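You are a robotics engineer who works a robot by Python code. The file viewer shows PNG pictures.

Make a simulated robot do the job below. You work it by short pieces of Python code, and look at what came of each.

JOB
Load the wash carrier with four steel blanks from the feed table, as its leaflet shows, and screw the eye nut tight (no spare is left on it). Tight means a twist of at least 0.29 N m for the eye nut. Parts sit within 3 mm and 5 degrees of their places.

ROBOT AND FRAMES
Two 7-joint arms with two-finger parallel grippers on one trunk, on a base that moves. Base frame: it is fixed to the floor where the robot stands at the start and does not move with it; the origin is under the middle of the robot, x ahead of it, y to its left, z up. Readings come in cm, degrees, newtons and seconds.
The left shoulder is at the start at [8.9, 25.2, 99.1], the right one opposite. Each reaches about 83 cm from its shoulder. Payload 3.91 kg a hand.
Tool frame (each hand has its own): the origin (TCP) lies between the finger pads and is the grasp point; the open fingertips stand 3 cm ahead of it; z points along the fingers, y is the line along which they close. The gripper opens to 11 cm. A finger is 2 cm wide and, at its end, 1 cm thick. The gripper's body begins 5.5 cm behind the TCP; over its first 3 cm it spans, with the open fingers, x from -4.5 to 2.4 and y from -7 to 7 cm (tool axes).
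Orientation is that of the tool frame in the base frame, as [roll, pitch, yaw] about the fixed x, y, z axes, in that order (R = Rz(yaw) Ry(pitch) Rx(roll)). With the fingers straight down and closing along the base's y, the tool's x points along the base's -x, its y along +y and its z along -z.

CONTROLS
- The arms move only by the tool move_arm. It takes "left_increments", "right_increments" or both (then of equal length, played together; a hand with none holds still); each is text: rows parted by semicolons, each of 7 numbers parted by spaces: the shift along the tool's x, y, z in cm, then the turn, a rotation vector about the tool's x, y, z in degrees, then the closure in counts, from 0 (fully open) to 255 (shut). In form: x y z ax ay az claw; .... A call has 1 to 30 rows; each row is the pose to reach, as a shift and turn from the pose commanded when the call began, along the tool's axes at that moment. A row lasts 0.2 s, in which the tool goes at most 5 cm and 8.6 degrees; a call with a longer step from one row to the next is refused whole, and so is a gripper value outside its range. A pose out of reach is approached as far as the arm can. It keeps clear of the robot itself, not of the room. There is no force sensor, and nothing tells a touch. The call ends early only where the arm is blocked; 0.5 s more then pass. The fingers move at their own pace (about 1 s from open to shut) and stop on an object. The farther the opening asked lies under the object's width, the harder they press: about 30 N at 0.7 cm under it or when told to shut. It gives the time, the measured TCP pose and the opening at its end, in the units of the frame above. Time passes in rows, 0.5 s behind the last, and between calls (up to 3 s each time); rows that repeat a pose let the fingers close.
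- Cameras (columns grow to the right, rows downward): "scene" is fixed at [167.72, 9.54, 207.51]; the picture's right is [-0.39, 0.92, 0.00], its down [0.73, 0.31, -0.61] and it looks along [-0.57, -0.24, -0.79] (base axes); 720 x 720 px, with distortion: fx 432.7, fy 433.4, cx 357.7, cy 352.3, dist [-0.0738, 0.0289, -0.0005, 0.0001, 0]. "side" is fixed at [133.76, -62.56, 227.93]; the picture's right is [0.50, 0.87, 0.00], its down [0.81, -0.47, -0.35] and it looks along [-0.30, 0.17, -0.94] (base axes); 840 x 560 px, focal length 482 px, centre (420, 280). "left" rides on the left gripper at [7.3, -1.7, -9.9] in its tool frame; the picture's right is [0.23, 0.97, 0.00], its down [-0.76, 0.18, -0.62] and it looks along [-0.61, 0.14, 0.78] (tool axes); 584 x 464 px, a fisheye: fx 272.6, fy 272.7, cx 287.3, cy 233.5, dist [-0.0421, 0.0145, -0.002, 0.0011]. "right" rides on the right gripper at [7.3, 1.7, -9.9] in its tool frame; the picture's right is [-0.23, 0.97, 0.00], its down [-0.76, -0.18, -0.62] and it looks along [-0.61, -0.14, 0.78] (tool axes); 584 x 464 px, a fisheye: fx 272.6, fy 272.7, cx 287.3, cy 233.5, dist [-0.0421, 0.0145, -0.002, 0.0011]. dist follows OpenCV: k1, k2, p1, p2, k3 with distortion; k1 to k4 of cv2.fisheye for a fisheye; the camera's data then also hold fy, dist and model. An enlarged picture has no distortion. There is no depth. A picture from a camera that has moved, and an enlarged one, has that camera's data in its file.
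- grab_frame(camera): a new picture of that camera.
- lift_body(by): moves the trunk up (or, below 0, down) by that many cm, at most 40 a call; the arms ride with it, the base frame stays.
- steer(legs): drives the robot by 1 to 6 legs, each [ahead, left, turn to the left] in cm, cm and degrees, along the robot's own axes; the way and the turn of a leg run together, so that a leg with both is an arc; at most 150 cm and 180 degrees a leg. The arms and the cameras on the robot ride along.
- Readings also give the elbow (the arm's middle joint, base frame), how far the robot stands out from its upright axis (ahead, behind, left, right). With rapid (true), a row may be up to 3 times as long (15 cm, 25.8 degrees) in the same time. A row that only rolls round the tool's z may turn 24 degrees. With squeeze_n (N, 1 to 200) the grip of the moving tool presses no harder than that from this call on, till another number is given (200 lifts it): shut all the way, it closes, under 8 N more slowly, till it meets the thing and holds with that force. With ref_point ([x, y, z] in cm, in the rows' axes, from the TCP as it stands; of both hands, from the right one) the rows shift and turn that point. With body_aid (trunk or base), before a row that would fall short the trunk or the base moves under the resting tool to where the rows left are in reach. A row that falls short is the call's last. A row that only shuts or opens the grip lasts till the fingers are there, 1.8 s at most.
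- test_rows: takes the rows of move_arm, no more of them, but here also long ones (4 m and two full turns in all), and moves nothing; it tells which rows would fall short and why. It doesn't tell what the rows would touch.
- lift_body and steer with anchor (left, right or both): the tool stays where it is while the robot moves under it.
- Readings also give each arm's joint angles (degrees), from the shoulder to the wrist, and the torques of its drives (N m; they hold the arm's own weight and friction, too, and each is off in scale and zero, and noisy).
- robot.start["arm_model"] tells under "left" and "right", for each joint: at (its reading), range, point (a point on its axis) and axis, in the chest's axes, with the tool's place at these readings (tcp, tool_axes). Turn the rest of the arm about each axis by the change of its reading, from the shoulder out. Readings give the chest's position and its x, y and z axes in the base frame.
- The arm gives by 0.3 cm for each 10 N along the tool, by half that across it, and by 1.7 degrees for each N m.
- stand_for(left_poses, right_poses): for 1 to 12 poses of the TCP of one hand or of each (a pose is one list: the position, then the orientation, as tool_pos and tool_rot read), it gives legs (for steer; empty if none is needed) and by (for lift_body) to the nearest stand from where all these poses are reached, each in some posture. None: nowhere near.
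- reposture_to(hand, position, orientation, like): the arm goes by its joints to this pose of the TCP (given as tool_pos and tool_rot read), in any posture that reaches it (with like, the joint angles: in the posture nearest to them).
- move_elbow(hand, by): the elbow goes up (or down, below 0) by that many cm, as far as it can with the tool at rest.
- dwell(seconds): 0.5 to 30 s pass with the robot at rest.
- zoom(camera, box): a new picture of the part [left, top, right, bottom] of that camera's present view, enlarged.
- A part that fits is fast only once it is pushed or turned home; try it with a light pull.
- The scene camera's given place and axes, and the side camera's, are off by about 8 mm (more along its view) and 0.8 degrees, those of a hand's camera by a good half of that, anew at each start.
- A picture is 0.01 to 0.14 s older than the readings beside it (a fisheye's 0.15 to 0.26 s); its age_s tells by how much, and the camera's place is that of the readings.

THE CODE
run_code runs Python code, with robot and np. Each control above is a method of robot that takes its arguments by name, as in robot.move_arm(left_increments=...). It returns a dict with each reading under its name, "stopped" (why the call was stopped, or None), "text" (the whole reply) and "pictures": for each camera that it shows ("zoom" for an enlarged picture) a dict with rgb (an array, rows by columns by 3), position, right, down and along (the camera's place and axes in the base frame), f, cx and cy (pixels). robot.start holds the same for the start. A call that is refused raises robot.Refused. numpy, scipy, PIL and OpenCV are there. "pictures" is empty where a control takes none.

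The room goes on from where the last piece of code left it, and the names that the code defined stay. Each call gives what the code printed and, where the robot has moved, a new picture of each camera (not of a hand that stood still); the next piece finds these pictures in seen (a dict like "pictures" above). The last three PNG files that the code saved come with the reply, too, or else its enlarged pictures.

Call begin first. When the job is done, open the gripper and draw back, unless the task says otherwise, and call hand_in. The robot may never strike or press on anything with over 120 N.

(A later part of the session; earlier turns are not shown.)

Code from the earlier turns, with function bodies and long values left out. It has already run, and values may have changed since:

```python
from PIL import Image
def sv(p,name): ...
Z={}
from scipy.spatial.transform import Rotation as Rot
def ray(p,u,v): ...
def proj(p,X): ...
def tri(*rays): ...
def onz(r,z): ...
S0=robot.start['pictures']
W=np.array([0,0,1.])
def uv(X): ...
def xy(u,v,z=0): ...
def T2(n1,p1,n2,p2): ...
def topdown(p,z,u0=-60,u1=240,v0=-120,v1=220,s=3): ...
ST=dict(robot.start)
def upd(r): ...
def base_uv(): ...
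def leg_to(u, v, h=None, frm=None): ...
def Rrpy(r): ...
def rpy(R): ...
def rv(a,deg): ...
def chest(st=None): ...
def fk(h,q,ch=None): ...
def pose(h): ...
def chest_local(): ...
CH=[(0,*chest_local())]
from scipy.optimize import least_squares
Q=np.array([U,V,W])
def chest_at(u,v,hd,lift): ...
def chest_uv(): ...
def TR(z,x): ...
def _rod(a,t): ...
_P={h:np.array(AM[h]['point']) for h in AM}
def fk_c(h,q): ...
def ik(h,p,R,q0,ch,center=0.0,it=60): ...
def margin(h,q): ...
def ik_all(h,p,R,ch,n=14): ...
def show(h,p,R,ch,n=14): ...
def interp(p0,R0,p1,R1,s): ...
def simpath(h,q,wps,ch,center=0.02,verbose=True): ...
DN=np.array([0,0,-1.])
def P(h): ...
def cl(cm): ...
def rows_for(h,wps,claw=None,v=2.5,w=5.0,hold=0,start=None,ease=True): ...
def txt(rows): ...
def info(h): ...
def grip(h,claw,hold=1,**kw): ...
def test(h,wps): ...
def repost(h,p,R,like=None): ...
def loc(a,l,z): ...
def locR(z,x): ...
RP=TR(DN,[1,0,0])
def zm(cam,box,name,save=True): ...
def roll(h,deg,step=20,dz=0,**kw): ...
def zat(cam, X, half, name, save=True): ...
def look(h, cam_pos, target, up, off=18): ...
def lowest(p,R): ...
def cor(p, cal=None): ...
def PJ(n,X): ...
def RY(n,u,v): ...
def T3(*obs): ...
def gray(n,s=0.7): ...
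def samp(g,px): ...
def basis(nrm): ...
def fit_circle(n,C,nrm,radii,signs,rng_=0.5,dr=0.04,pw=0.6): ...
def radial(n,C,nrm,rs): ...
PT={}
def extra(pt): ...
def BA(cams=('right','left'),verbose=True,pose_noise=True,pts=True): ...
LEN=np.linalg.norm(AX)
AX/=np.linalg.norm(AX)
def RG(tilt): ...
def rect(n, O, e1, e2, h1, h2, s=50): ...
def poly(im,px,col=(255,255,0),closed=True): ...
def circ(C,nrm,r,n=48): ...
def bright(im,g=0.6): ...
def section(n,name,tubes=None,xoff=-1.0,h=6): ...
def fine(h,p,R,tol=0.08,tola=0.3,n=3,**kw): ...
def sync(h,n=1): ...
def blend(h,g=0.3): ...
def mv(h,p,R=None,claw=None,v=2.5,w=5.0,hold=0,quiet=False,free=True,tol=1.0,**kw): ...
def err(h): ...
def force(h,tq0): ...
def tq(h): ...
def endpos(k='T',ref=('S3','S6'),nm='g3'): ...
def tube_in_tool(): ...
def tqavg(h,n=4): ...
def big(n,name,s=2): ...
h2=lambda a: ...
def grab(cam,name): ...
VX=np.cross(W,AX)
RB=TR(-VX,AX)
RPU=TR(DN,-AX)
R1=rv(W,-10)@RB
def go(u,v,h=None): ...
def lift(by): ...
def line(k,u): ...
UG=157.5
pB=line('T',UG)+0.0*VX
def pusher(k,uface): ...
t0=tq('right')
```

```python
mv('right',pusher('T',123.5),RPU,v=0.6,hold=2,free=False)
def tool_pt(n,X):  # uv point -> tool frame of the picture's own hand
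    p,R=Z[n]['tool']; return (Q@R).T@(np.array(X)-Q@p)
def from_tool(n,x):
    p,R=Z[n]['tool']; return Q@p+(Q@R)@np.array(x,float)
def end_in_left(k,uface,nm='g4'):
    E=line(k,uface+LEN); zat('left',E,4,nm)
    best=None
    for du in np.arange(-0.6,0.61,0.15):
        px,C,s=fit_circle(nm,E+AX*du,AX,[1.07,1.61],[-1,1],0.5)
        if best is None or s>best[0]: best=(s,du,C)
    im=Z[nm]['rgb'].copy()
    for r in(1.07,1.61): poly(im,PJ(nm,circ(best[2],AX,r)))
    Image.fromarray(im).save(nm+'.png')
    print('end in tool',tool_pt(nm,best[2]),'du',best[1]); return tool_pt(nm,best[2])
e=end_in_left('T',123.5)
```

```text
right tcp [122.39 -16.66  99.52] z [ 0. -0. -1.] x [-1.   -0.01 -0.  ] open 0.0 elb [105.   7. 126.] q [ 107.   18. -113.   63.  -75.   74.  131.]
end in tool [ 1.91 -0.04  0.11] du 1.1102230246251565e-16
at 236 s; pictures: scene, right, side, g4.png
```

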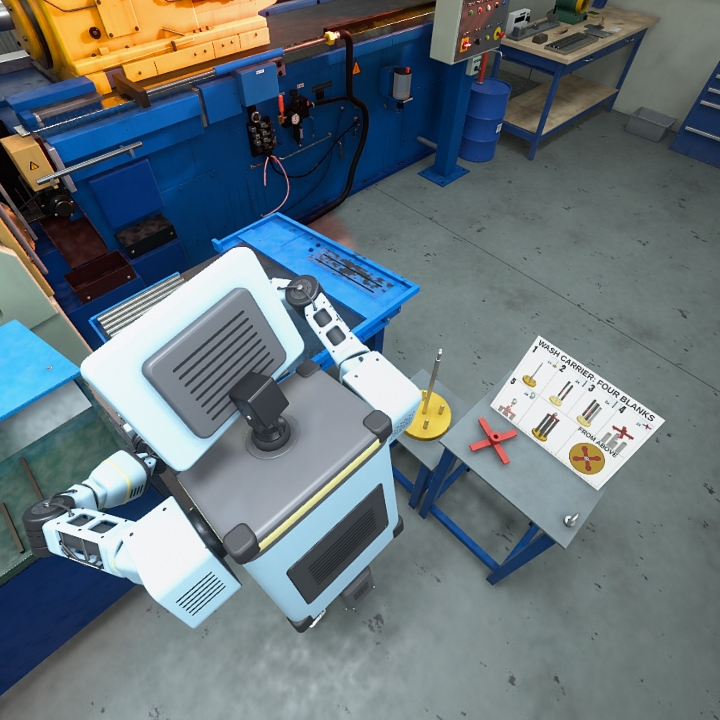

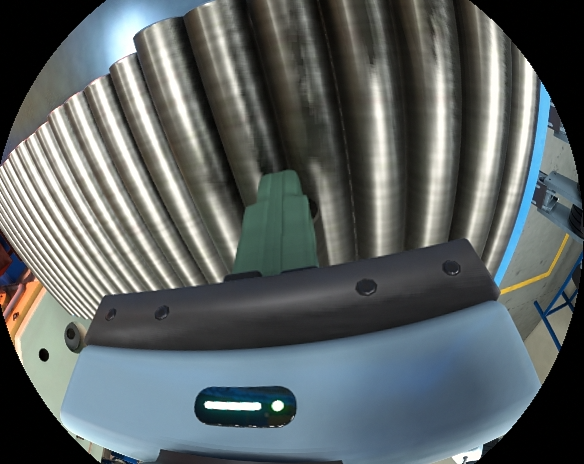

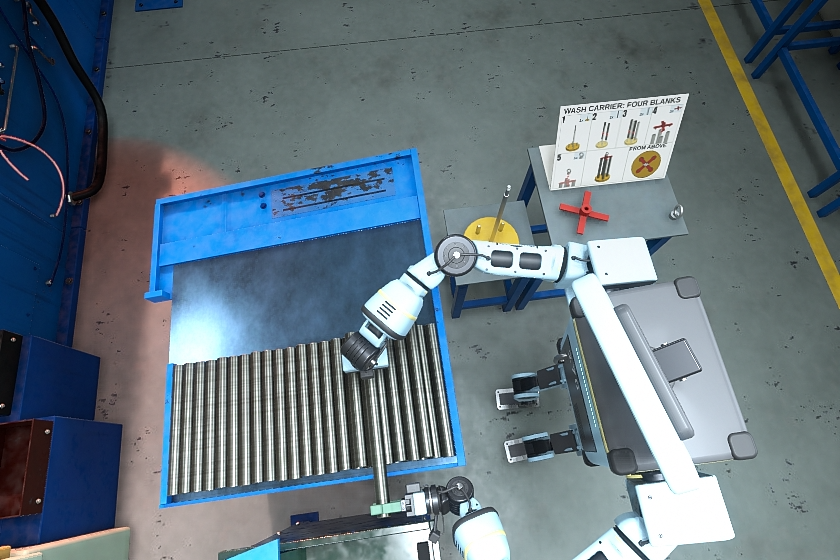

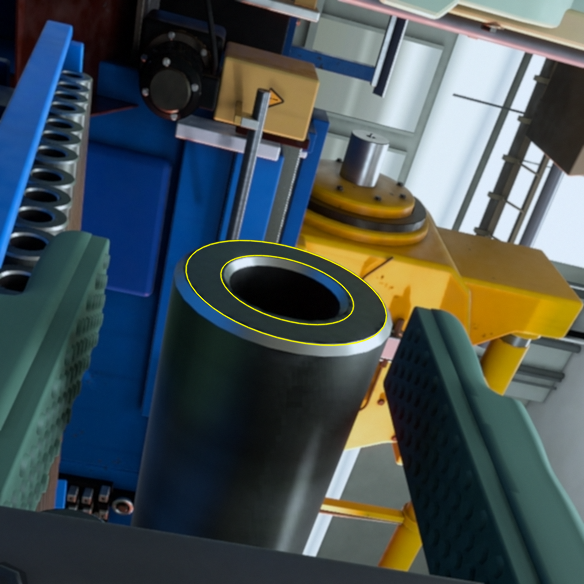

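```python
grip('left',cl(3.7),hold=2)
tl0=tqavg('left'); t0=tq('right')
for f in (129,133,137):
    mv('right',pusher('T',f),RPU,v=0.5,hold=0,quiet=True,free=False); print(f,'R',force('right',t0),'L',force('left',tl0),err('left'),ST['left_opening'])
zm('side',[335,400,455,560],'y4')
```

```text
left opening 3.7
129 R [-0.01 -0.24 -0.47] L [ 0.14 -0.73 -0.3 ] (array([-0.09, -0.01,  0.12]), array([ 0.  , -0.07, -0.04])) 3.7
133 R [-0.76  0.28 -3.43] L [-0.94 -1.77  0.22] (array([-0.04, -0.  , -0.02]), array([ 0.1 , -0.07, -0.04])) 3.72
137 R [-4.12 -0.04 -1.62] L [-1.7  -0.26 12.39] (array([ 0.05, -0.06, -0.19]), array([-0.1 ,  0.13, -0.04])) 3.93
at 246 s; pictures: scene, right, left, side, y4.png
```

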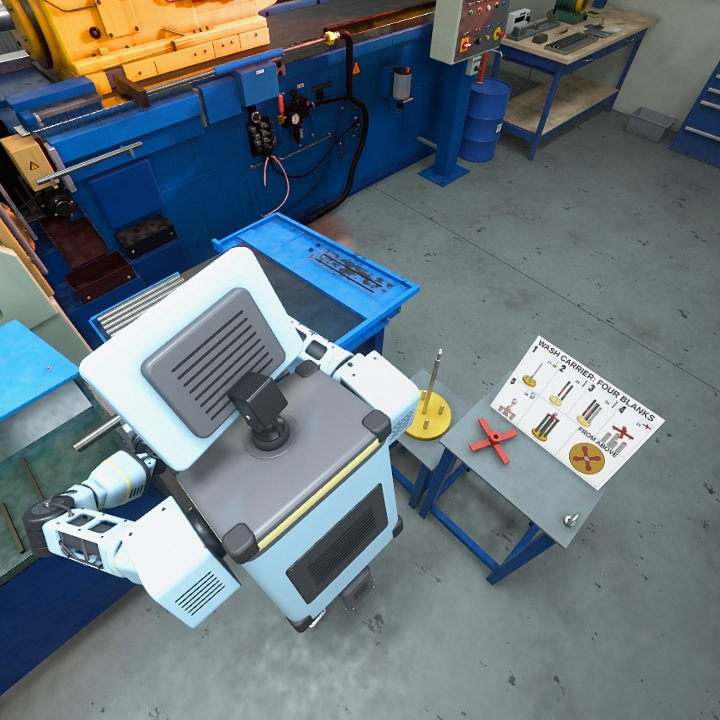

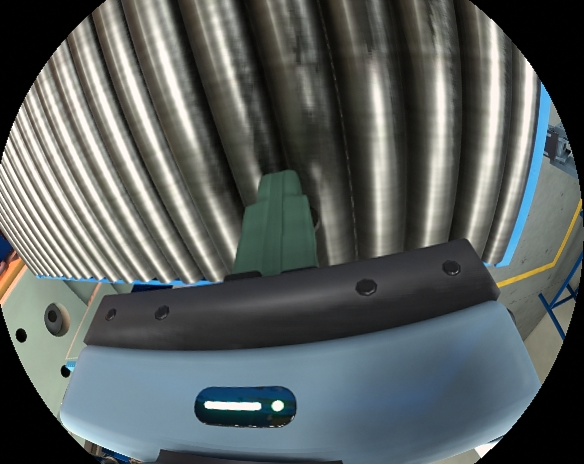

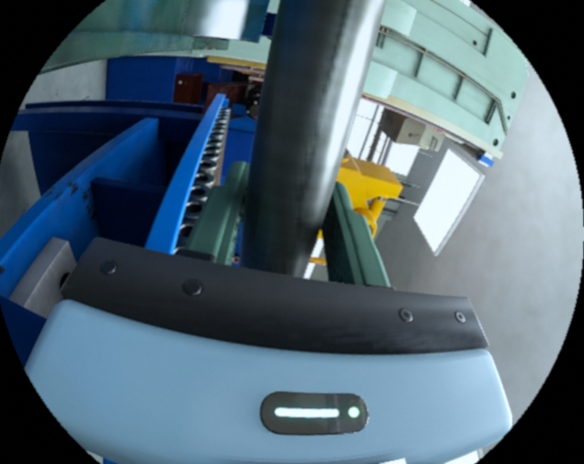

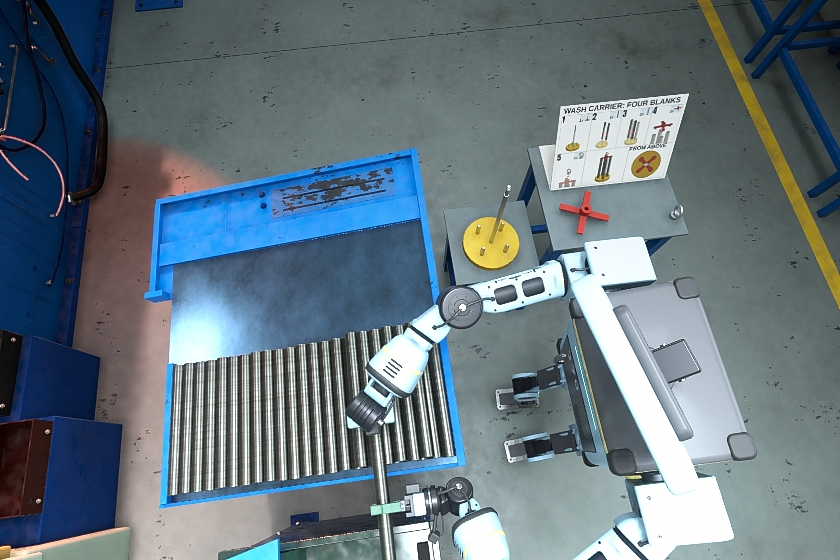

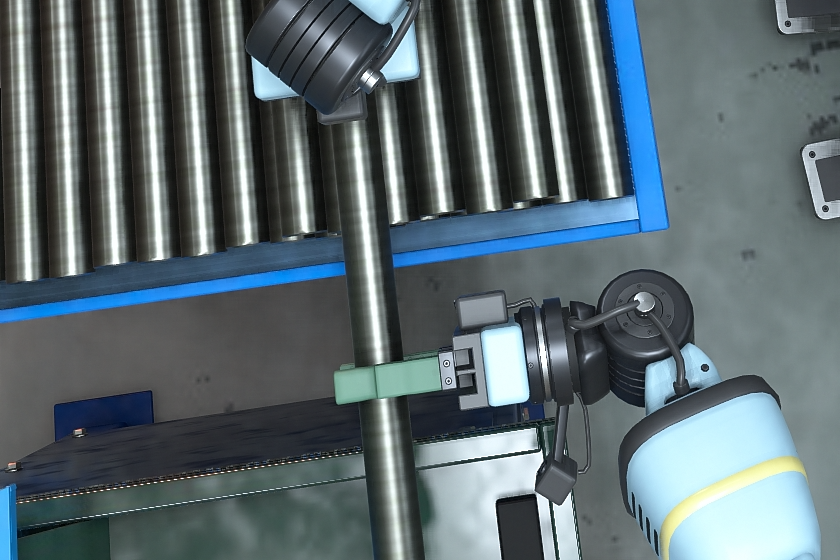

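```python
mv('left',pB+[0,0,0.4],RB,claw=cl(3.35),v=0.15,hold=2,free=False,quiet=True); print(force('left',tl0),err('left'),ST['left_opening'])
mv('right',pusher('T',139.4),RPU,v=0.3,hold=1,quiet=True,free=False); print('R',force('right',t0),'L',force('left',tl0),err('left'),ST['left_opening'])
grip('left',255,hold=3); print('L',force('left',tl0),err('left'))
mv('right',pusher('T',137),RPU,v=0.7,quiet=True); mv('right',pusher('T',128)+[0,0,8],RPU,v=1.5,hold=2)
mv('left',pB+[0,0,2.0],RB,v=0.3,hold=3,free=False); print('L',force('left',tl0),err('left'),tq('left')-tl0)
zm('side',[335,400,455,560],'y4')
```

```text
[ 0.83 -0.8  14.39] (array([-0.01, -0.13, -0.3 ]), array([-0.  ,  0.2 , -0.06])) 3.6
R [-1.09 -1.16 -3.57] L [-2.53  0.51 15.84] (array([-0.07, -0.1 , -0.31]), array([ 0.1 ,  0.4 , -0.16])) 3.61
left opening 3.55
L [-2.06 -1.15 17.9 ] (array([-0.09, -0.12, -0.3 ]), array([ 0.1 ,  0.3 , -0.26]))
right tcp [127.03 -16.61 107.65] z [-0. -0. -1.] x [-1.   -0.01  0.  ] open 0.0 elb [108.   7. 130.] q [ 114.   13. -110.   60.  -71.   81.  133.]
left tcp [157.34 -16.41  99.67] z [ 0.01 -1.   -0.  ] x [ 1.    0.01 -0.  ] open 3.55 elb [181.  13. 117.] q [  88.   37. -117.  102.  -29.  -76.   33.]
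L [ 0.33 -0.39 18.93] (array([-0.16, -0.05,  0.12]), array([ 0.2 ,  0.2 , -0.16])) [10.72 -0.08  7.28 -0.13 -2.92 -2.09  0.02]
at 258 s; pictures: scene, right, left, side, y4.png
```

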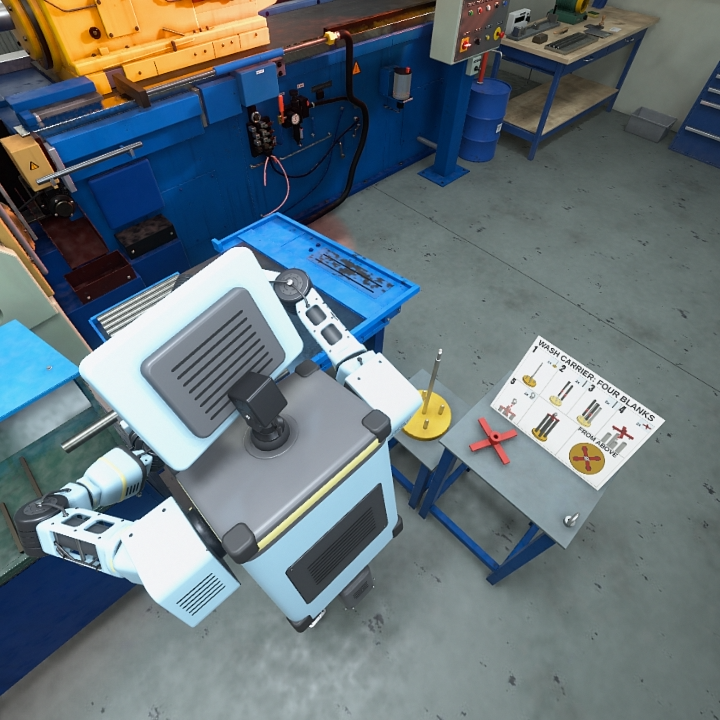

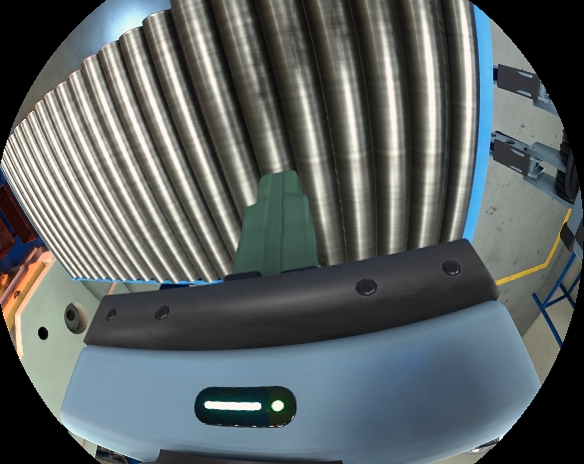

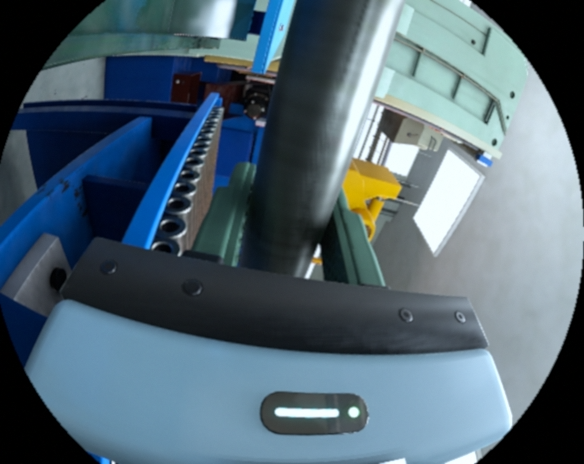

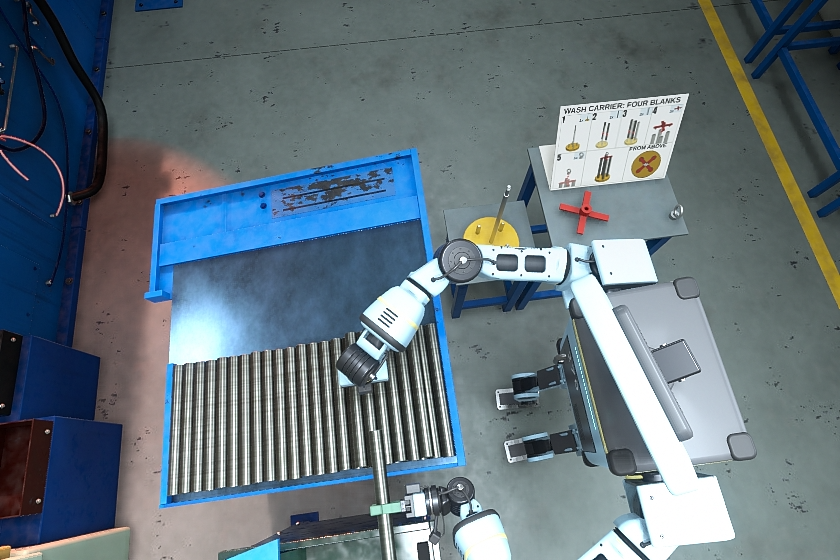

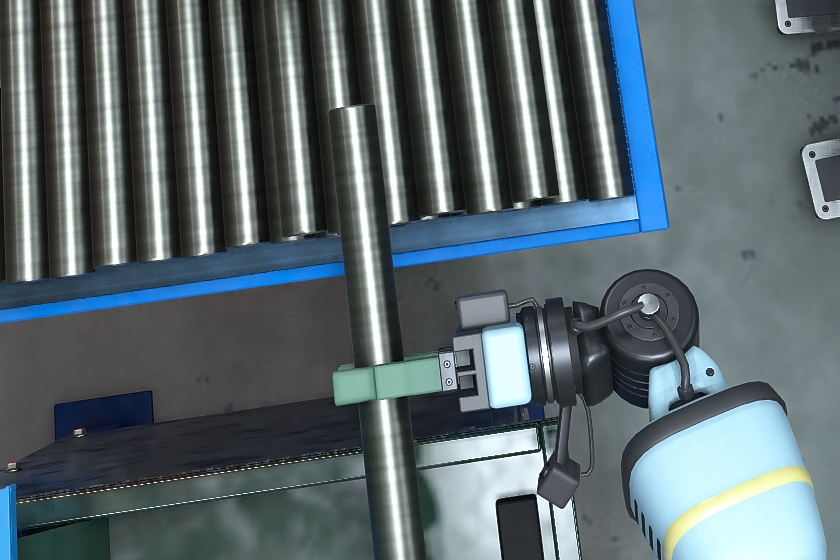

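```python
mv('left',pB+[0,0,13],RB,v=0.8,hold=2,free=False); print('L',force('left',tl0),err('left'))
print('t2 back corner',uv(onz(ray(S0['side'],528,148),78.5)))
def two(cB,yawB,yawA,e,dA=18.9,zA=0.7,sign=1):
    # B: left TCP; tube tilted by e (0 level .. 90 upright) about B's z
    zB=rv(W,yawB)@[1,0,0]; RBm=TR(zB,np.cross(W,zB))@rv([0,0,1],e)
    ax=RBm[:,0]
    RAm=RBm@rv([1,0,0],yawA)
    return (np.array(cB,float),RBm),(np.array(cB,float)-ax*dA-RAm[:,2]*zA,RAm)
print(two((50,30,95),0,20,90))
ch=chest_at(10,20,0,0)
for h,i in(('left',0),('right',1)):
    print(h)
    st=two((62,28,92),0,10,0)[i]
    for q,pts in ik_all(h,*st,ch,24)[:4]:
        print(' start',np.round(q),np.round(pts[3]))
        simpath(h,q,[two((62,28,92),0,10,45)[i],two((62,28,92),0,15,90)[i],two((69,26.5,80),0,22,90)[i],two((69,35.7,80),0,8,90)[i]],ch)
```

```text
left tcp [157.38 -16.42 110.46] z [ 0.01 -1.   -0.01] x [ 1.    0.01 -0.  ] open 3.55 elb [184.  14. 122.] q [ 100.   43. -113.  114.  -17.  -75.   22.]
L [-1.58 -4.04 19.03] (array([-0.12, -0.06, -0.09]), array([ 0.3 ,  0.2 , -0.16]))
t2 back corner [46.62 47.08 78.5 ]
((array([50., 30., 95.]), array([[ 0.,  0.,  1.],
       [ 0., -1.,  0.],
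       [ 1.,  0.,  0.]])), (array([49.34, 29.76, 76.1 ]), array([[ 0.  ,  0.34,  0.94],
       [ 0.  , -0.94,  0.34],
       [ 1.  ,  0.  , -0.  ]])))
left
 start [ 62.   9. -47. 135. -38. -80. -51.] [35. 48. 70.]
   [62. 28. 92.] [ 71.  17. -55. 135. -35. -88. -86.] m 9 e 0.0 elb [39. 52. 73.]
   [62. 28. 92.] [  80.   22.  -63.  135.  -32.  -94. -122.] m 9 e 0.0 elb [42. 55. 77.]
   [69.  26.5 80. ] [  73.   21.  -66.  112.  -42.  -74. -106.] m 10 e 0.0 elb [39. 55. 74.]
   [69.  35.7 80. ] [  69.   36.  -60.  120.  -38.  -67. -102.] m 24 e 0.0 elb [36. 63. 76.]
 start [ 54.   0. -40. 135. 140.  72. 119.] [31. 43. 68.]
   [62. 28. 92.] [ 62.   9. -46. 135. 142.  80.  84.] m 9 e 0.0 elb [35. 48. 70.]
   [62. 28. 92.] [ 67.  13. -51. 135. 143.  85.  45.] m 9 e 0.0 elb [38. 51. 72.]
   [69.  26.5 80. ] [ 59.  13. -49. 112. 133.  61.  61.] m 10 e 0.0 elb [34. 50. 69.]
   [69.  35.7 80. ] [ 54.  26. -41. 120. 141.  56.  62.] m 23 e 0.0 elb [31. 58. 70.]
right
 start [ 58.   1. -35. 140. -29. -87. 113.] [34. -4. 69.]
   [61.31 14.55 78.72] [ 31.  -5. -32. 126. -37. -46. 158.] m 5 e 0.0 elb [19. -0. 66.]
   [61.32 27.82 73.1 ] [ 19. -23. -25. 103. -29.  -7. 172.] m 0 e 6.2 elb [13.  9. 69.]
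   [68.35 26.24 61.1 ] [ 39. -18. -21.  73.   3.   8. 162.] m 0 e 5.7 elb [24.  6. 68.]
   [68.31 35.6  61.1 ] [ 56. -23. -45.  43.  72.  45. 112.] m 0 e 3.0 elb [31. 10. 72.]
 start [ 136.   31. -108.  140.   11. -104. -162.] [ 49. -20. 103.]
   [61.31 14.55 78.72] [ 104.   27. -105.  126.  -23.  -96. -126.] m 5 e 0.0 elb [ 48. -18.  87.]
   [61.32 27.82 73.1 ] [ 79.  10. -90. 102. -47. -76. -92.] m 19 e 0.0 elb [42. -8. 75.]
   [68.35 26.24 61.1 ] [ 74.   9. -87.  73. -64. -52. -67.] m 32 e 0.0 elb [40. -7. 73.]
   [68.31 35.6  61.1 ] [ 71. -18. -80.  43. -69. -61. -67.] m 5 e 0.0 elb [37.  8. 74.]
 start [ 60.   4. -37. 140. 152.  89. -64.] [35. -5. 69.]
   [61.31 14.55 78.72] [ 37.   3. -39. 126. 140.  53. -10.] m 5 e 0.0 elb [22. -5. 66.]
   [61.32 27.82 73.1 ] [ 35. -10. -43. 102. 113.  31.  54.] m 13 e 0.0 elb [21.  3. 67.]
   [68.35 26.24 61.1 ] [ 51.  -1. -49.  73.  88.  26. 105.] m 14 e 0.0 elb [30. -3. 67.]
   [68.31 35.6  61.1 ] [ 60. -22. -55.  43.  84.  49. 111.] m 1 e 0.0 elb [33.  9. 72.]
at 261 s; pictures: scene, left, side
```

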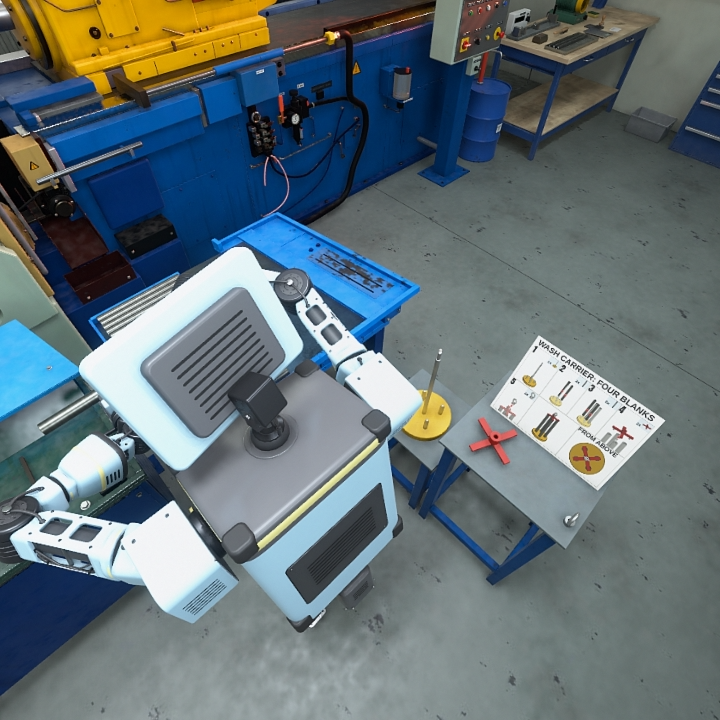

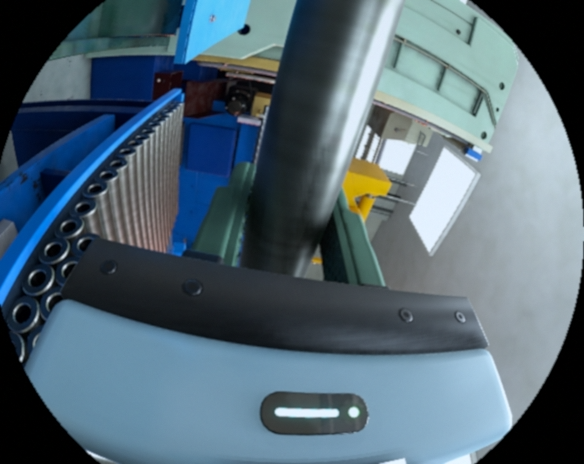

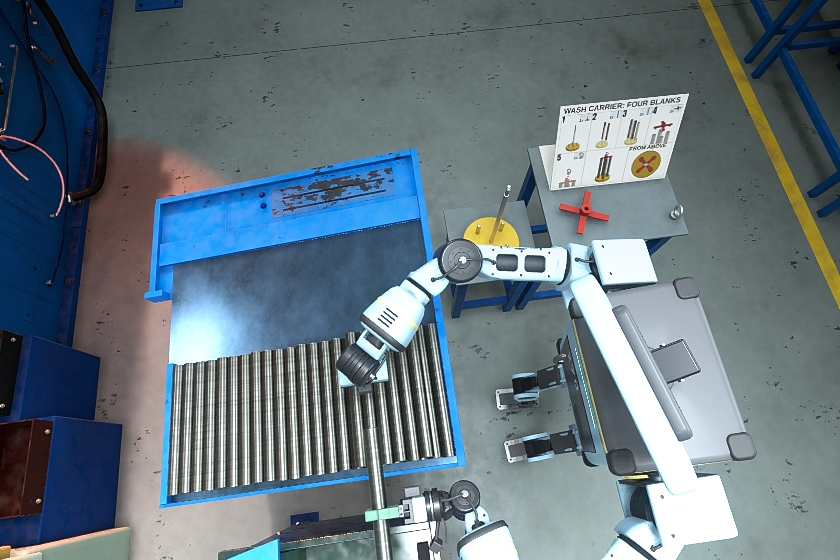

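```python
BOX={'t2':([46.6,47,0],[88.6,94,78.5]),'leaf':([47,50,78],[69,94,104]),'feed':([50,-90,84],[150.5,6.3,95]),'feedlow':([52,-90,0],[149,-3,85]),'stand':([56,15,0],[90,47,56.5])}
def dbox(X,b):
    lo,hi=np.array(b[0]),np.array(b[1]); return np.linalg.norm(np.maximum(np.maximum(lo-X,X-hi),0),axis=-1)
def armclear(S,E,Wp,names=None,rep=False):
    t=np.linspace(0,1,9)[:,None]; X=np.r_[S+(E-S)*t,E+(Wp-E)*t]; r=np.r_[np.linspace(7,6,9),np.linspace(6.5,5.5,9)]
    d={k:(dbox(X,b)-r).min() for k,b in BOX.items()}
    return d if rep else min(d.values())
L1=np.linalg.norm(_P['left'][3]-_P['left'][1]); L2=np.linalg.norm(_P['left'][5]-_P['left'][3]); print(L1,L2)
def shoulder(h,ch): return ch[0]+ch[1]@_P[h][1]
def elbow_at(h,S,Wp,sw):
    d=Wp-S; D=np.linalg.norm(d); n=d/D
    if D>L1+L2-0.5: return None
    a=(L1**2-L2**2+D**2)/(2*D); r=np.sqrt(L1**2-a**2)
    dn=DN-n*(DN@n); dn/=np.linalg.norm(dn); out=np.cross(n,dn)*(1 if h=='left' else -1)
    return S+a*n+r*(np.cos(np.radians(sw))*dn+np.sin(np.radians(sw))*out)
CH=[(-15,np.array([8.5,0,0]),np.array([0,41,0]))]+[c for c in CH if c[0]>=0]
def ik_sw(h,p,R,sw,ch,q0):
    S=shoulder(h,ch); E=elbow_at(h,S,p-19*R[:,2],sw)
    if E is None: return None
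    def f(q):
        pp,RR,pts,_=fk(h,q,ch); return np.r_[pp-p,20*Rot.from_matrix(R@RR.T).as_rotvec(),0.3*(pts[3]-E)]
    r=least_squares(f,np.array(q0,float),max_nfev=40); return r.x
res=[]
for u0 in (0,4,8,12):
  for v0 in (14,18,22,26):
    for hd in (0,10,20):
      for lf in (-5,0,5):
        ch=chest_at(u0,v0,hd,lf); best=[]
        for h,i in(('left',0),('right',1)):
            S=shoulder(h,ch); c=[]; D=[]
            for peg,yB,yA in(((69,26.5),5,15),((69,35.7),8,0)):
                for z in (80,85):
                    p,R=two((*peg,z),yB,yA,90)[i]; Wp=p-19*R[:,2]; D.append(np.linalg.norm(Wp-S))
                    for sw in(0,25,50):
                        E=elbow_at(h,S,Wp,sw); c.append(-9 if E is None else armclear(S,E,Wp))
            best.append((min(c),min(D),max(D)))
        res.append((min(best[0][0],best[1][0]),u0,v0,hd,lf,np.round(best,1).tolist()))
res=[r for r in res if r[5][1][2]<60]
for r in sorted(res,reverse=True)[:12]: print(r)
```

```text
33.41257248402164 30.86468694155183
(np.float64(1.6792432469223257), 4, 26, 20, 5, [[1.8, 54.3, 59.5], [1.7, 50.6, 58.9]])
(np.float64(1.6792432469223257), 4, 18, 20, 0, [[1.9, 49.7, 53.7], [1.7, 49.4, 59.1]])
(np.float64(1.6792432469223257), 0, 26, 20, 0, [[2.1, 55.7, 60.4], [1.7, 48.9, 56.9]])
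(np.float64(1.6792432469223257), 0, 22, 20, 0, [[2.5, 54.4, 58.7], [1.7, 50.3, 58.9]])
(np.float64(1.6792432469223257), 0, 22, 20, -5, [[1.9, 53.2, 57.1], [1.7, 46.9, 55.6]])
(np.float64(1.6792432469223257), 0, 18, 20, -5, [[2.5, 52.1, 55.5], [1.7, 48.6, 58.0]])
(np.float64(1.5896436466794022), 4, 14, 20, -5, [[2.1, 47.5, 50.5], [1.6, 48.0, 58.5]])
(np.float64(1.4047113824847477), 0, 26, 20, -5, [[1.4, 54.5, 58.9], [1.7, 45.5, 53.4]])
(np.float64(1.2510731706776), 4, 22, 20, 0, [[1.3, 50.8, 55.3], [1.7, 47.7, 56.8]])
(np.float64(1.2263665022783865), 4, 18, 20, -5, [[1.2, 48.3, 51.9], [1.7, 45.9, 55.8]])
(np.float64(1.0833798013633729), 8, 22, 20, 5, [[1.1, 49.5, 54.6], [1.7, 49.7, 59.1]])
(np.float64(0.8994615750302639), 8, 18, 20, 0, [[0.9, 46.0, 50.3], [1.3, 47.1, 57.3]])
at 261 s; pictures: none, as the robot has not moved
```

```python
def evalstand(st,cases,sws=(25,45)):
    ch=chest_at(*st); print('STAND',st)
    for nm,poses in cases:
        for h,i,q0 in(('left',0,[60,15,-50,100,-40,-60,-90]),('right',1,[55,0,-50,90,110,40,60])):
            p,R=poses[i]; s=''
            for sw in sws:
                q=ik_sw(h,p,R,sw,ch,q0)
                if q is None: s+=' none'; continue
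                pts=fk(h,q,ch)[2]; s+=' | %s m%d c%.1f'%(np.round(q).astype(int),margin(h,q),armclear(pts[1],pts[3],pts[5]))
            print('  ',nm,h,s)
for st in[(5,20,10,0),(4,22,15,0),(6,24,10,0)]:
    evalstand(st,[('A',two((69,26.5,80),12,10,90)),('B',two((69,35.7,80),14,-4,90)),('Bhi',two((69,35.7,86),14,-4,90))])
```

```text
STAND (5, 20, 10, 0)
   A left  | [  69   -6  -54   86  -55  -63 -112] m17 c8.0 | [  81    1  -68   86  -44  -73 -102] m23 c3.8
   A right  | [ 54   8 -45  74  94  29 106] m30 c1.5 | [ 64  14 -63  74 107  41 110] m37 c1.5
   B left  | [  65    4  -46   95  -50  -58 -117] m26 c4.1 | [  77   12  -62   95  -43  -69 -105] m34 c1.1
   B right  | [ 66 -10 -57  50  98  51 109] m13 c2.4 | [ 73  -6 -74  50 114  60 112] m16 c2.4
   Bhi left  | [  70    2  -44  100  -44  -63 -126] m25 c3.5 | [  81   12  -59  100  -36  -73 -113] m34 c0.9
   Bhi right  | [ 65  -6 -56  66 109  52  93] m17 c6.9 | [ 75  -1 -72  66 122  63  99] m21 c6.9
STAND (4, 22, 15, 0)
   A left  | [  73  -14  -57   74  -57  -60 -108] m8 c8.8 | [ 84  -9 -71  74 -45 -69 -99] m13 c5.3
   A right  | [ 49  12 -37  80  94  27 104] m35 c1.5 | [ 58  21 -55  80 106  40 109] m43 c1.5
   B left  | [  70   -4  -51   85  -52  -56 -113] m18 c4.4 | [  81    3  -66   85  -43  -66 -102] m25 c1.7
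   B right  | [ 62  -1 -51  61 100  51 104] m21 c2.4 | [ 70   4 -69  61 115  61 108] m26 c2.4
   Bhi left  | [  74   -5  -48   90  -45  -61 -122] m17 c3.9 | [  85    2  -63   90  -37  -70 -110] m25 c1.8
   Bhi right  | [ 61   1 -50  75 110  52  89] m24 c6.9 | [ 71   8 -67  75 122  64  96] m30 c6.9
STAND (6, 24, 10, 0)
   A left  | [  70  -10  -57   82  -57  -66 -110] m13 c6.5 | [  82   -4  -71   82  -45  -77 -101] m18 c2.4
   A right  | [ 49  12 -41  81  94  26 105] m34 c1.5 | [ 59  20 -59  81 105  39 109] m42 c1.5
   B left  | [  66    0  -50   94  -53  -62 -115] m23 c2.9 | [  78    8  -66   94  -44  -74 -104] m30 c-0.2
   B right  | [ 61  -2 -55  63 100  50 104] m20 c2.4 | [ 70   2 -73  63 115  61 108] m25 c2.4
   Bhi left  | [  70   -1  -48   99  -47  -67 -124] m21 c2.3 | [  82    7  -63   99  -38  -77 -112] m30 c-0.1
   Bhi right  | [ 61   0 -54  76 111  52  89] m23 c6.9 | [ 71   6 -71  76 122  63  96] m28 c6.9
at 261 s; pictures: none, as the robot has not moved
```

```python
mv('right',(112,-6,116),RPU,v=2.5)
zm('left',[150,0,450,300],'h0',save=False)
go(140,80,-90)
zm('left',[150,0,450,300],'h1',save=False)
print(ST['left_opening'],tq('left')); info('left')
Image.fromarray(np.concatenate([Z['h0']['rgb'],Z['h1']['rgb']],1)).save('cmp.png')
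```

```text
right tcp [112.03  -5.99 115.95] z [ 0.  0. -1.] x [-1.   -0.01 -0.  ] open 0.0 elb [ 91.  17. 135.] q [ 129.   45. -110.   97.  -71.   88.  137.]
base uv [140.   80.6 -90.2] [61.3, 28.0, 53.1, 54.4]
3.49 [28.18  0.58 17.29  1.14 -4.31 -1.72  0.11]
left tcp [159.43  22.02 110.51] z [ 0.   -1.   -0.01] x [ 1.  0. -0.] open 3.49 elb [186.  52. 122.] q [ 100.   43. -113.  114.  -17.  -74.   22.]
at 266 s; pictures: scene, right, left, side, cmp.png
```

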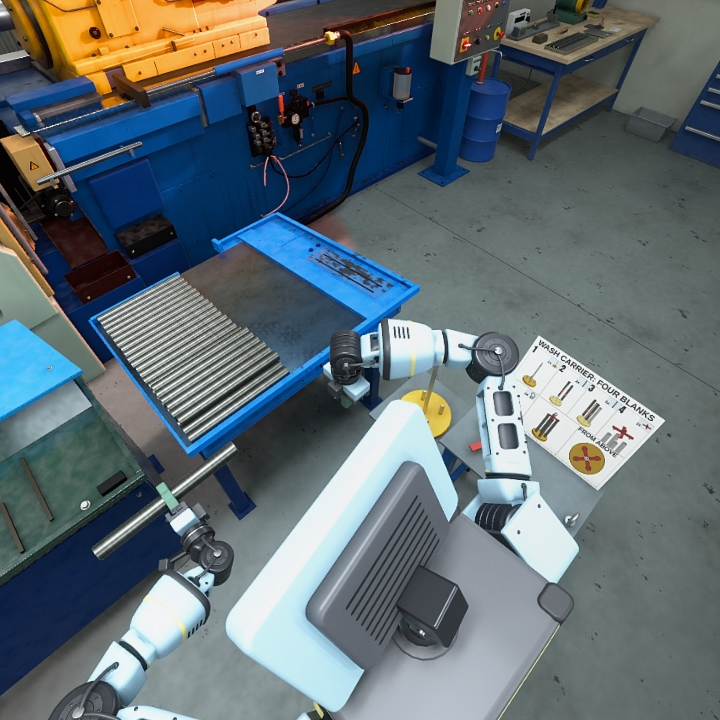

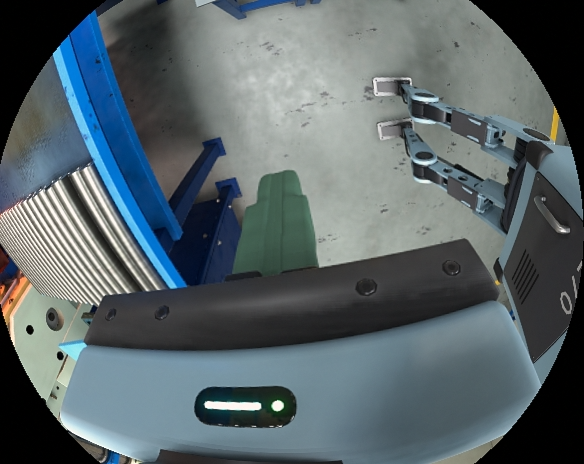

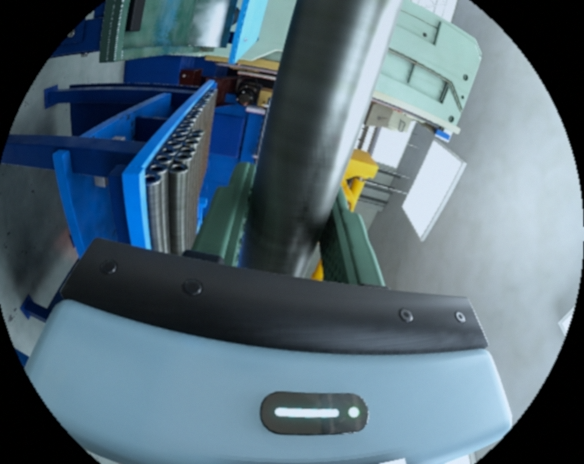

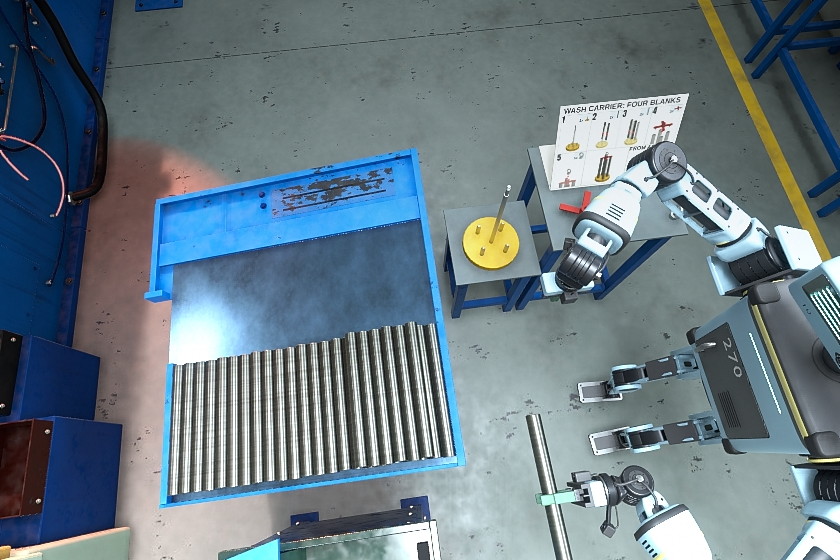

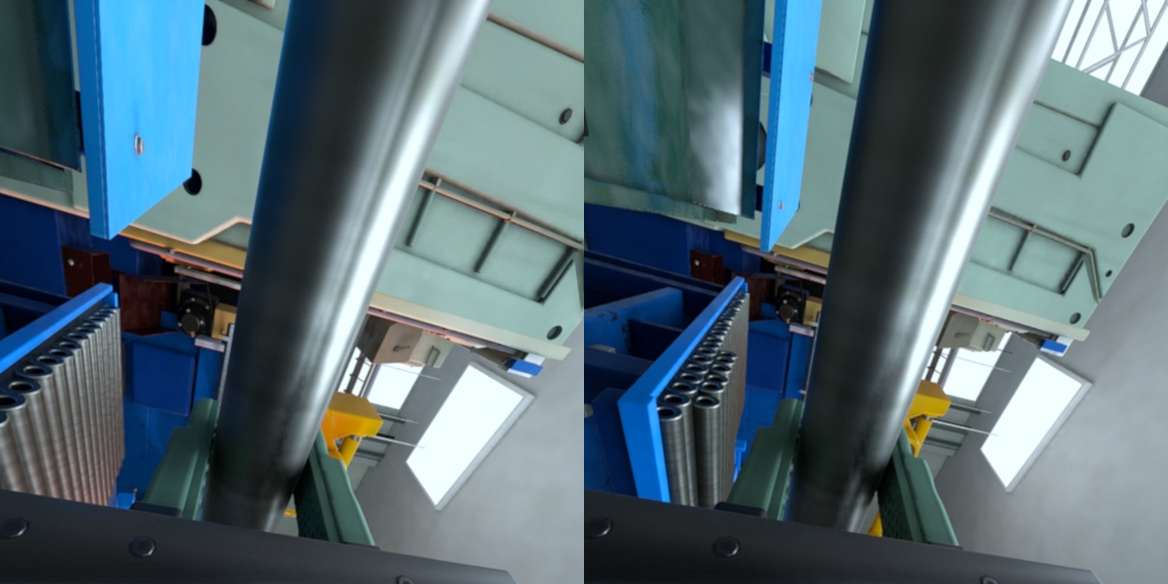

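```python
go(165,100,-90)
def lev(yaw=0,rollz=0):   # level tool in the robot's frame, camera to the left
    hd=base_uv()[2]+yaw; z=rv(W,hd)@[1,0,0]; return TR(z,np.cross(W,z))@rv([0,0,1],rollz)
mv('left',loc(64,14,110),lev(),v=1.2,w=2,hold=2,free=False)
lift(-24); info('left'); info('right'); print(ST['stands out'])
```

```text
base uv [164.9  99.6 -90.2] [61.3, 28.0, 53.2, 54.3]
left tcp [178.66  35.68 109.9 ] z [-0. -1.  0.] x [ 1. -0.  0.] open 3.49 elb [204.  68. 121.] q [  97.   30. -110.   97.  -15.  -70.   22.]
chest z 100.78 [-25.6, 25.8]
left tcp [178.82  35.59  86.12] z [-0.01 -1.   -0.01] x [ 1.   -0.01 -0.  ] open 3.49 elb [204.  70.  78.] q [ 76.  30. -55. 114. -28. -65. -21.]
right tcp [138.78  51.86  92.08] z [-0.  0. -1.] x [-1.   -0.01  0.  ] open 0.0 elb [115.  68. 101.] q [125.  52. -68. 112. -82. 110. 151.]
[67.2, 32.0, 47.2, 57.2]
at 275 s; pictures: scene, right, left, side
```

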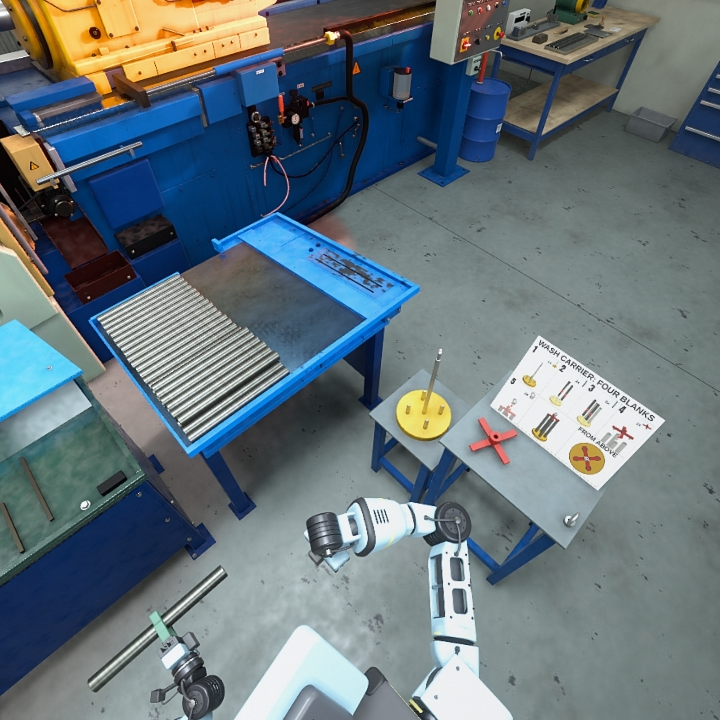

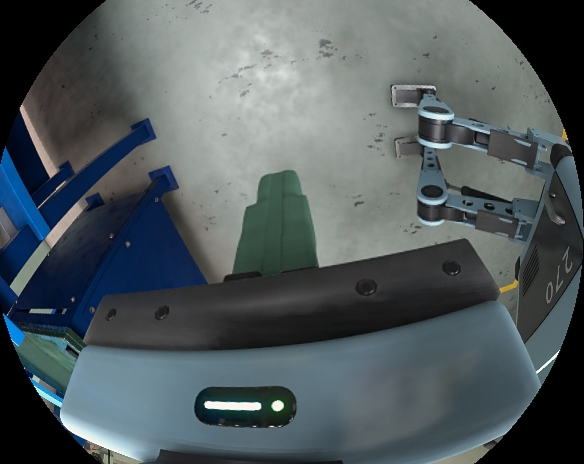

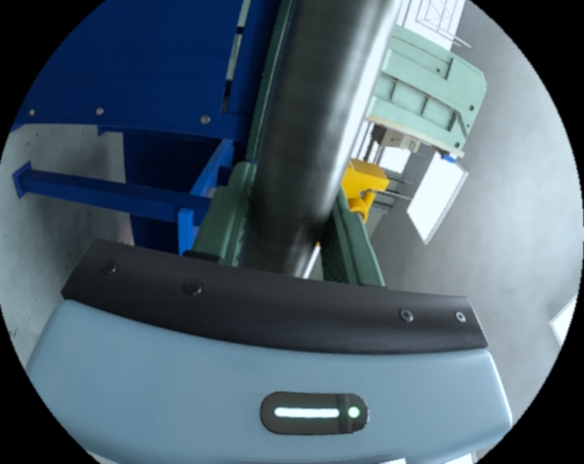

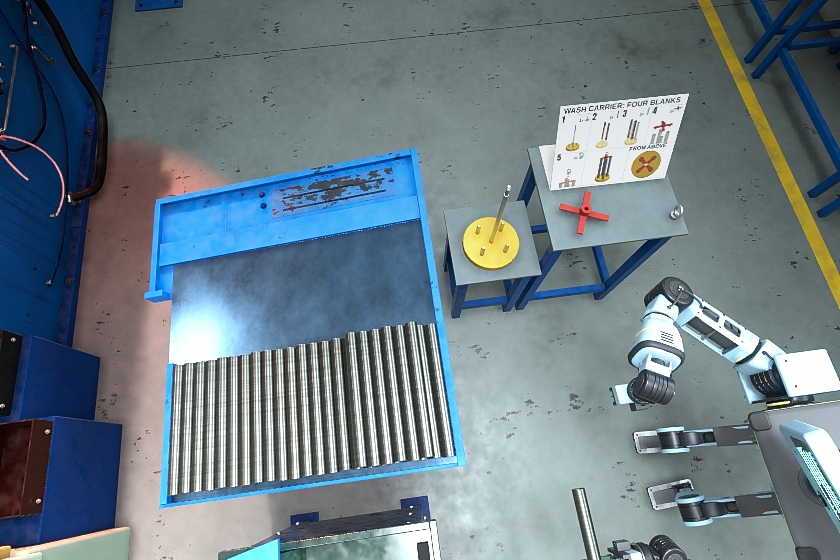

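```python
ch=chest_uv(); hd=base_uv()[2]
def twoL(a,l,z,yB,yA,e,**k): return two(loc(a,l,z),base_uv()[2]+yB,yA,e,**k)
path=[twoL(62,2,90,0,10,0),twoL(62,2,90,0,10,45),twoL(63,-2,90,0,10,90),twoL(65,-7,80,0,10,90),twoL(67,2,80,2,-4,90)]
for q,pts in ik_all('right',loc(58,-34,90),lev(),ch,40)[:6]:
    print(' start',np.round(q),np.round(pts[3]))
    simpath('right',q,[x[1] for x in path],ch)
print('left'); simpath('left',np.array(ST['left_joint angles']),[x[0] for x in path],ch)
```

```text
start [ -14.  121.   21.  130.  -25.  -67. -139.] [111.  75. 109.]
   [147.76  38.34  90.12] [ -28.  147.   47.  124.    8.  -78. -146.] m 0 e 0.1 elb [123.  64. 111.]
   [153.21  38.32  76.72] [ -64.  147.   64.  111.  -19.  -77. -110.] m 0 e 0.9 elb [123.  62.  93.]
   [162.54  37.29  71.1 ] [-66. 147.  63.  98. -29. -83. -61.] m 0 e 20.0 elb [123.  62.  92.]
   [157.53  35.31  61.1 ] [-66. 147.  52.  85. -34. -82. -45.] m 0 e 25.1 elb [123.  63.  92.]
   [166.67  33.29  61.1 ] [ -66.  147.   59.   84.  -22. -100.  -55.] m 0 e 41.0 elb [123.  62.  92.]
 start [ 44.  22.   5. 130.  11. -48. 104.] [126.  84.  70.]
   [147.76  38.34  90.12] [ 59.   3. -18. 124. -15. -69. 108.] m 14 e 0.0 elb [139.  75.  70.]
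   [153.21  38.32  76.72] [ 41.  -8. -14. 111. -15. -35. 142.] m 15 e 0.0 elb [145.  85.  67.]
   [162.54  37.29  71.1 ] [ 39. -23.  -9.  91.  -7.  -8. 162.] m 0 e 1.8 elb [153.  86.  69.]
   [157.53  35.31  61.1 ] [ 44. -11. -11.  72.  21.   8. 150.] m 0 e 1.2 elb [147.  83.  68.]
   [166.67  33.29  61.1 ] [ 57. -23. -15.  46.  48.  34. 120.] m 0 e 0.6 elb [153.  77.  72.]
 start [-21. 114.  31. 130. 155.  64.  34.] [110.  77. 106.]
   [147.76  38.34  90.12] [-66. 135.  95. 126. 164.  81.  -3.] m 0 e 9.6 elb [118.  66.  95.]
   [153.21  38.32  76.72] [-66. 147.  66. 111. 160.  76.  68.] m 0 e 8.9 elb [124.  62.  92.]
   [162.54  37.29  71.1 ] [-66. 147.  63.  98. 151.  83. 119.] m 0 e 20.0 elb [123.  62.  92.]
   [157.53  35.31  61.1 ] [-66. 147.  52.  85. 146.  82. 135.] m 0 e 25.1 elb [123.  63.  92.]
   [166.67  33.29  61.1 ] [-66. 147.  59.  84. 158. 100. 125.] m 0 e 41.0 elb [123.  62.  92.]
 start [ 72.  72. -50. 130. 162.  52.  -0.] [108.  82.  91.]
   [147.76  38.34  90.12] [ 70.  24. -36. 124. 164.  75. -46.] m 0 e 3.9 elb [127.  71.  75.]
   [153.21  38.32  76.72] [ 48.   9. -29. 111. 154.  43.  -8.] m 0 e 1.5 elb [136.  81.  68.]
   [162.54  37.29  71.1 ] [ 43. -12. -22.  91. 124.  17.  46.] m 11 e 0.0 elb [147.  84.  68.]
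   [157.53  35.31  61.1 ] [ 44. -23.   6.  72. 118. -14.  37.] m 0 e 0.6 elb [152.  84.  70.]
   [166.67  33.29  61.1 ] [ 53. -23.  17.  57. 164. -22. -31.] m 0 e 17.7 elb [152.  79.  71.]
 start [  98.   76.  -78.  130.  -21.  -55. -171.] [108.  81.  95.]
   [147.76  38.34  90.12] [ 126.   44. -101.  124.    2.  -80. -172.] m 0 e 0.4 elb [118.  65.  99.]
   [153.21  38.32  76.72] [  97.   36.  -93.  111.  -25.  -70. -127.] m 3 e 0.0 elb [122.  66.  86.]
   [162.54  37.29  71.1 ] [ 78.  19. -79.  91. -48. -60. -84.] m 34 e 0.0 elb [132.  68.  76.]
   [157.53  35.31  61.1 ] [ 72.  18. -77.  72. -66. -50. -63.] m 41 e 0.0 elb [132.  71.  74.]
   [166.67  33.29  61.1 ] [ 74.  -6. -73.  46. -67. -59. -65.] m 17 e 0.0 elb [146.  70.  74.]
 start [158. -21. 147. 130.  -1. -92. -51.] [150.  63. 114.]
   [147.76  38.34  90.12] [170. -23. 147. 144.  25. -67. -54.] m 0 e 36.4 elb [151.  67. 120.]
   [153.21  38.32  76.72] [156. -23. 147. 144.  49. -90. -17.] m 0 e 48.9 elb [151.  62. 113.]
   [162.54  37.29  71.1 ] [150. -23. 147. 144. 116. -99.   2.] m 0 e 82.6 elb [151.  61. 110.]
   [157.53  35.31  61.1 ] [115. -23. 147.  82.  30. -81.  15.] m 0 e 80.9 elb [151.  61.  91.]
   [166.67  33.29  61.1 ] [123. -23. 147.  91.  57. -80.   2.] m 0 e 44.4 elb [151.  60.  95.]
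left
   [166.66  37.59  90.  ] [ 81.  10. -58. 108. -33. -76. -29.] m 31 e 0.0 elb [193.  66.  77.]
   [166.66  37.59  90.  ] [ 89.  14. -67. 108. -29. -81. -66.] m 33 e 0.0 elb [195.  64.  81.]
   [162.66  36.6   90.  ] [  98.   10.  -76.  101.  -25.  -85. -103.] m 30 e 0.0 elb [193.  61.  85.]
   [157.65  34.62  80.  ] [ 89.   0. -79.  80. -37. -75. -93.] m 23 e 0.0 elb [187.  64.  80.]
   [166.64  32.59  80.  ] [ 86.  12. -73.  89. -37. -71. -95.] m 24 e 0.0 elb [194.  65.  79.]
at 275 s; pictures: none, as the robot has not moved
```

```python
for (a,l,z,yB,yA) in[(62,2,90,0,0),(62,4,84,10,0),(62,6,84,12,-10),(64,6,80,12,0)]:
    print((a,l,z,yB,yA))
    for e in(0,45,90):
        ps=twoL(a,l,z,yB,yA,e); s=''
        for sw in(15,30,45):
            q=ik_sw('right',*ps[1],sw,ch,[60,4,-37,120,150,70,-50+e*1.3]); s+=' | %s m%d'%(np.round(q).astype(int),margin('right',q))
        q=ik_sw('left',*ps[0],30,ch,[70,10,-50,110,-30,-70,-30-e*.8])
        print('  ',e,s,' L',np.round(q).astype(int))
```

```text
(62, 2, 90, 0, 0)
   0  | [ 56   8 -22 123 158  56 -62] m5 | [ 62  19 -31 123 157  61 -47] m7 | [ 70  30 -43 123 157  66 -33] m7  L [ 73   4 -49 108 -38 -70 -39]
   45  | [ 48   8 -32 107 131  42  10] m30 | [ 55  17 -43 107 132  51  21] m32 | [ 64  24 -56 107 134  60  32] m29  L [ 73   4 -49 108 -38 -70 -84]
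   90  | [ 56  -4 -49  83 110  50  78] m19 | [ 64   2 -60  83 118  60  83] m24 | [ 72   6 -72  83 126  69  89] m28  L [  73    4  -49  108  -38  -70 -129]
(62, 4, 84, 10, 0)
   0  | [ 53   9 -20 112 169  38 -67] m-4 | [ 59  20 -30 112 161  41 -48] m2 | [ 67  29 -43 112 157  46 -30] m7  L [ 69   4 -52 102 -50 -74 -28]
   45  | [ 48   7 -30  94 128  24  17] m29 | [ 54  15 -42  94 125  33  31] m38 | [ 63  22 -55  94 127  42  42] m37  L [ 69   4 -52 102 -50 -74 -73]
   90  | [ 54  -3 -48  74 100  37  92] m19 | [ 61   2 -60  74 109  46  96] m24 | [ 69   5 -73  74 118  55 101] m28  L [  69    4  -52  102  -50  -74 -118]
(62, 6, 84, 12, -10)
   0  | [ 53   8 -22 106 154  23 -54] m10 | [ 59  18 -33 106 141  30 -30] m22 | [ 66  27 -46 106 136  38 -13] m28  L [ 68   6 -51 104 -50 -75 -28]
   45  | [ 51   4 -35  86  98  30  46] m27 | [ 57  11 -48  86 105  41  50] m34 | [ 66  17 -61  86 113  51  54] m40  L [ 68   6 -51 104 -50 -75 -73]
   90  | [ 58  -9 -52  66  99  49  95] m14 | [ 64  -5 -64  66 109  57  98] m18 | [ 72  -2 -77  66 120  65 102] m20  L [  68    6  -51  104  -50  -75 -118]
(64, 6, 80, 12, 0)
   0  | [ 55   7 -22 101 166  29 -64] m-1 | [ 60  17 -33 101 156  33 -42] m8 | [ 68  26 -46 101 150  39 -24] m14  L [ 67   6 -51  96 -53 -69 -21]
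   45  | [ 52   4 -31  80 109  18  38] m26 | [ 58  11 -44  80 112  28  46] m34 | [ 65  17 -58  80 116  37  54] m40  L [ 67   6 -51  96 -53 -69 -66]
   90  | [ 59  -8 -48  56  84  35 111] m14 | [ 64  -4 -60  56  97  42 111] m18 | [ 71  -2 -73  56 108  49 114] m21  L [  67    6  -51   96  -53  -69 -111]
at 275 s; pictures: none, as the robot has not moved
```

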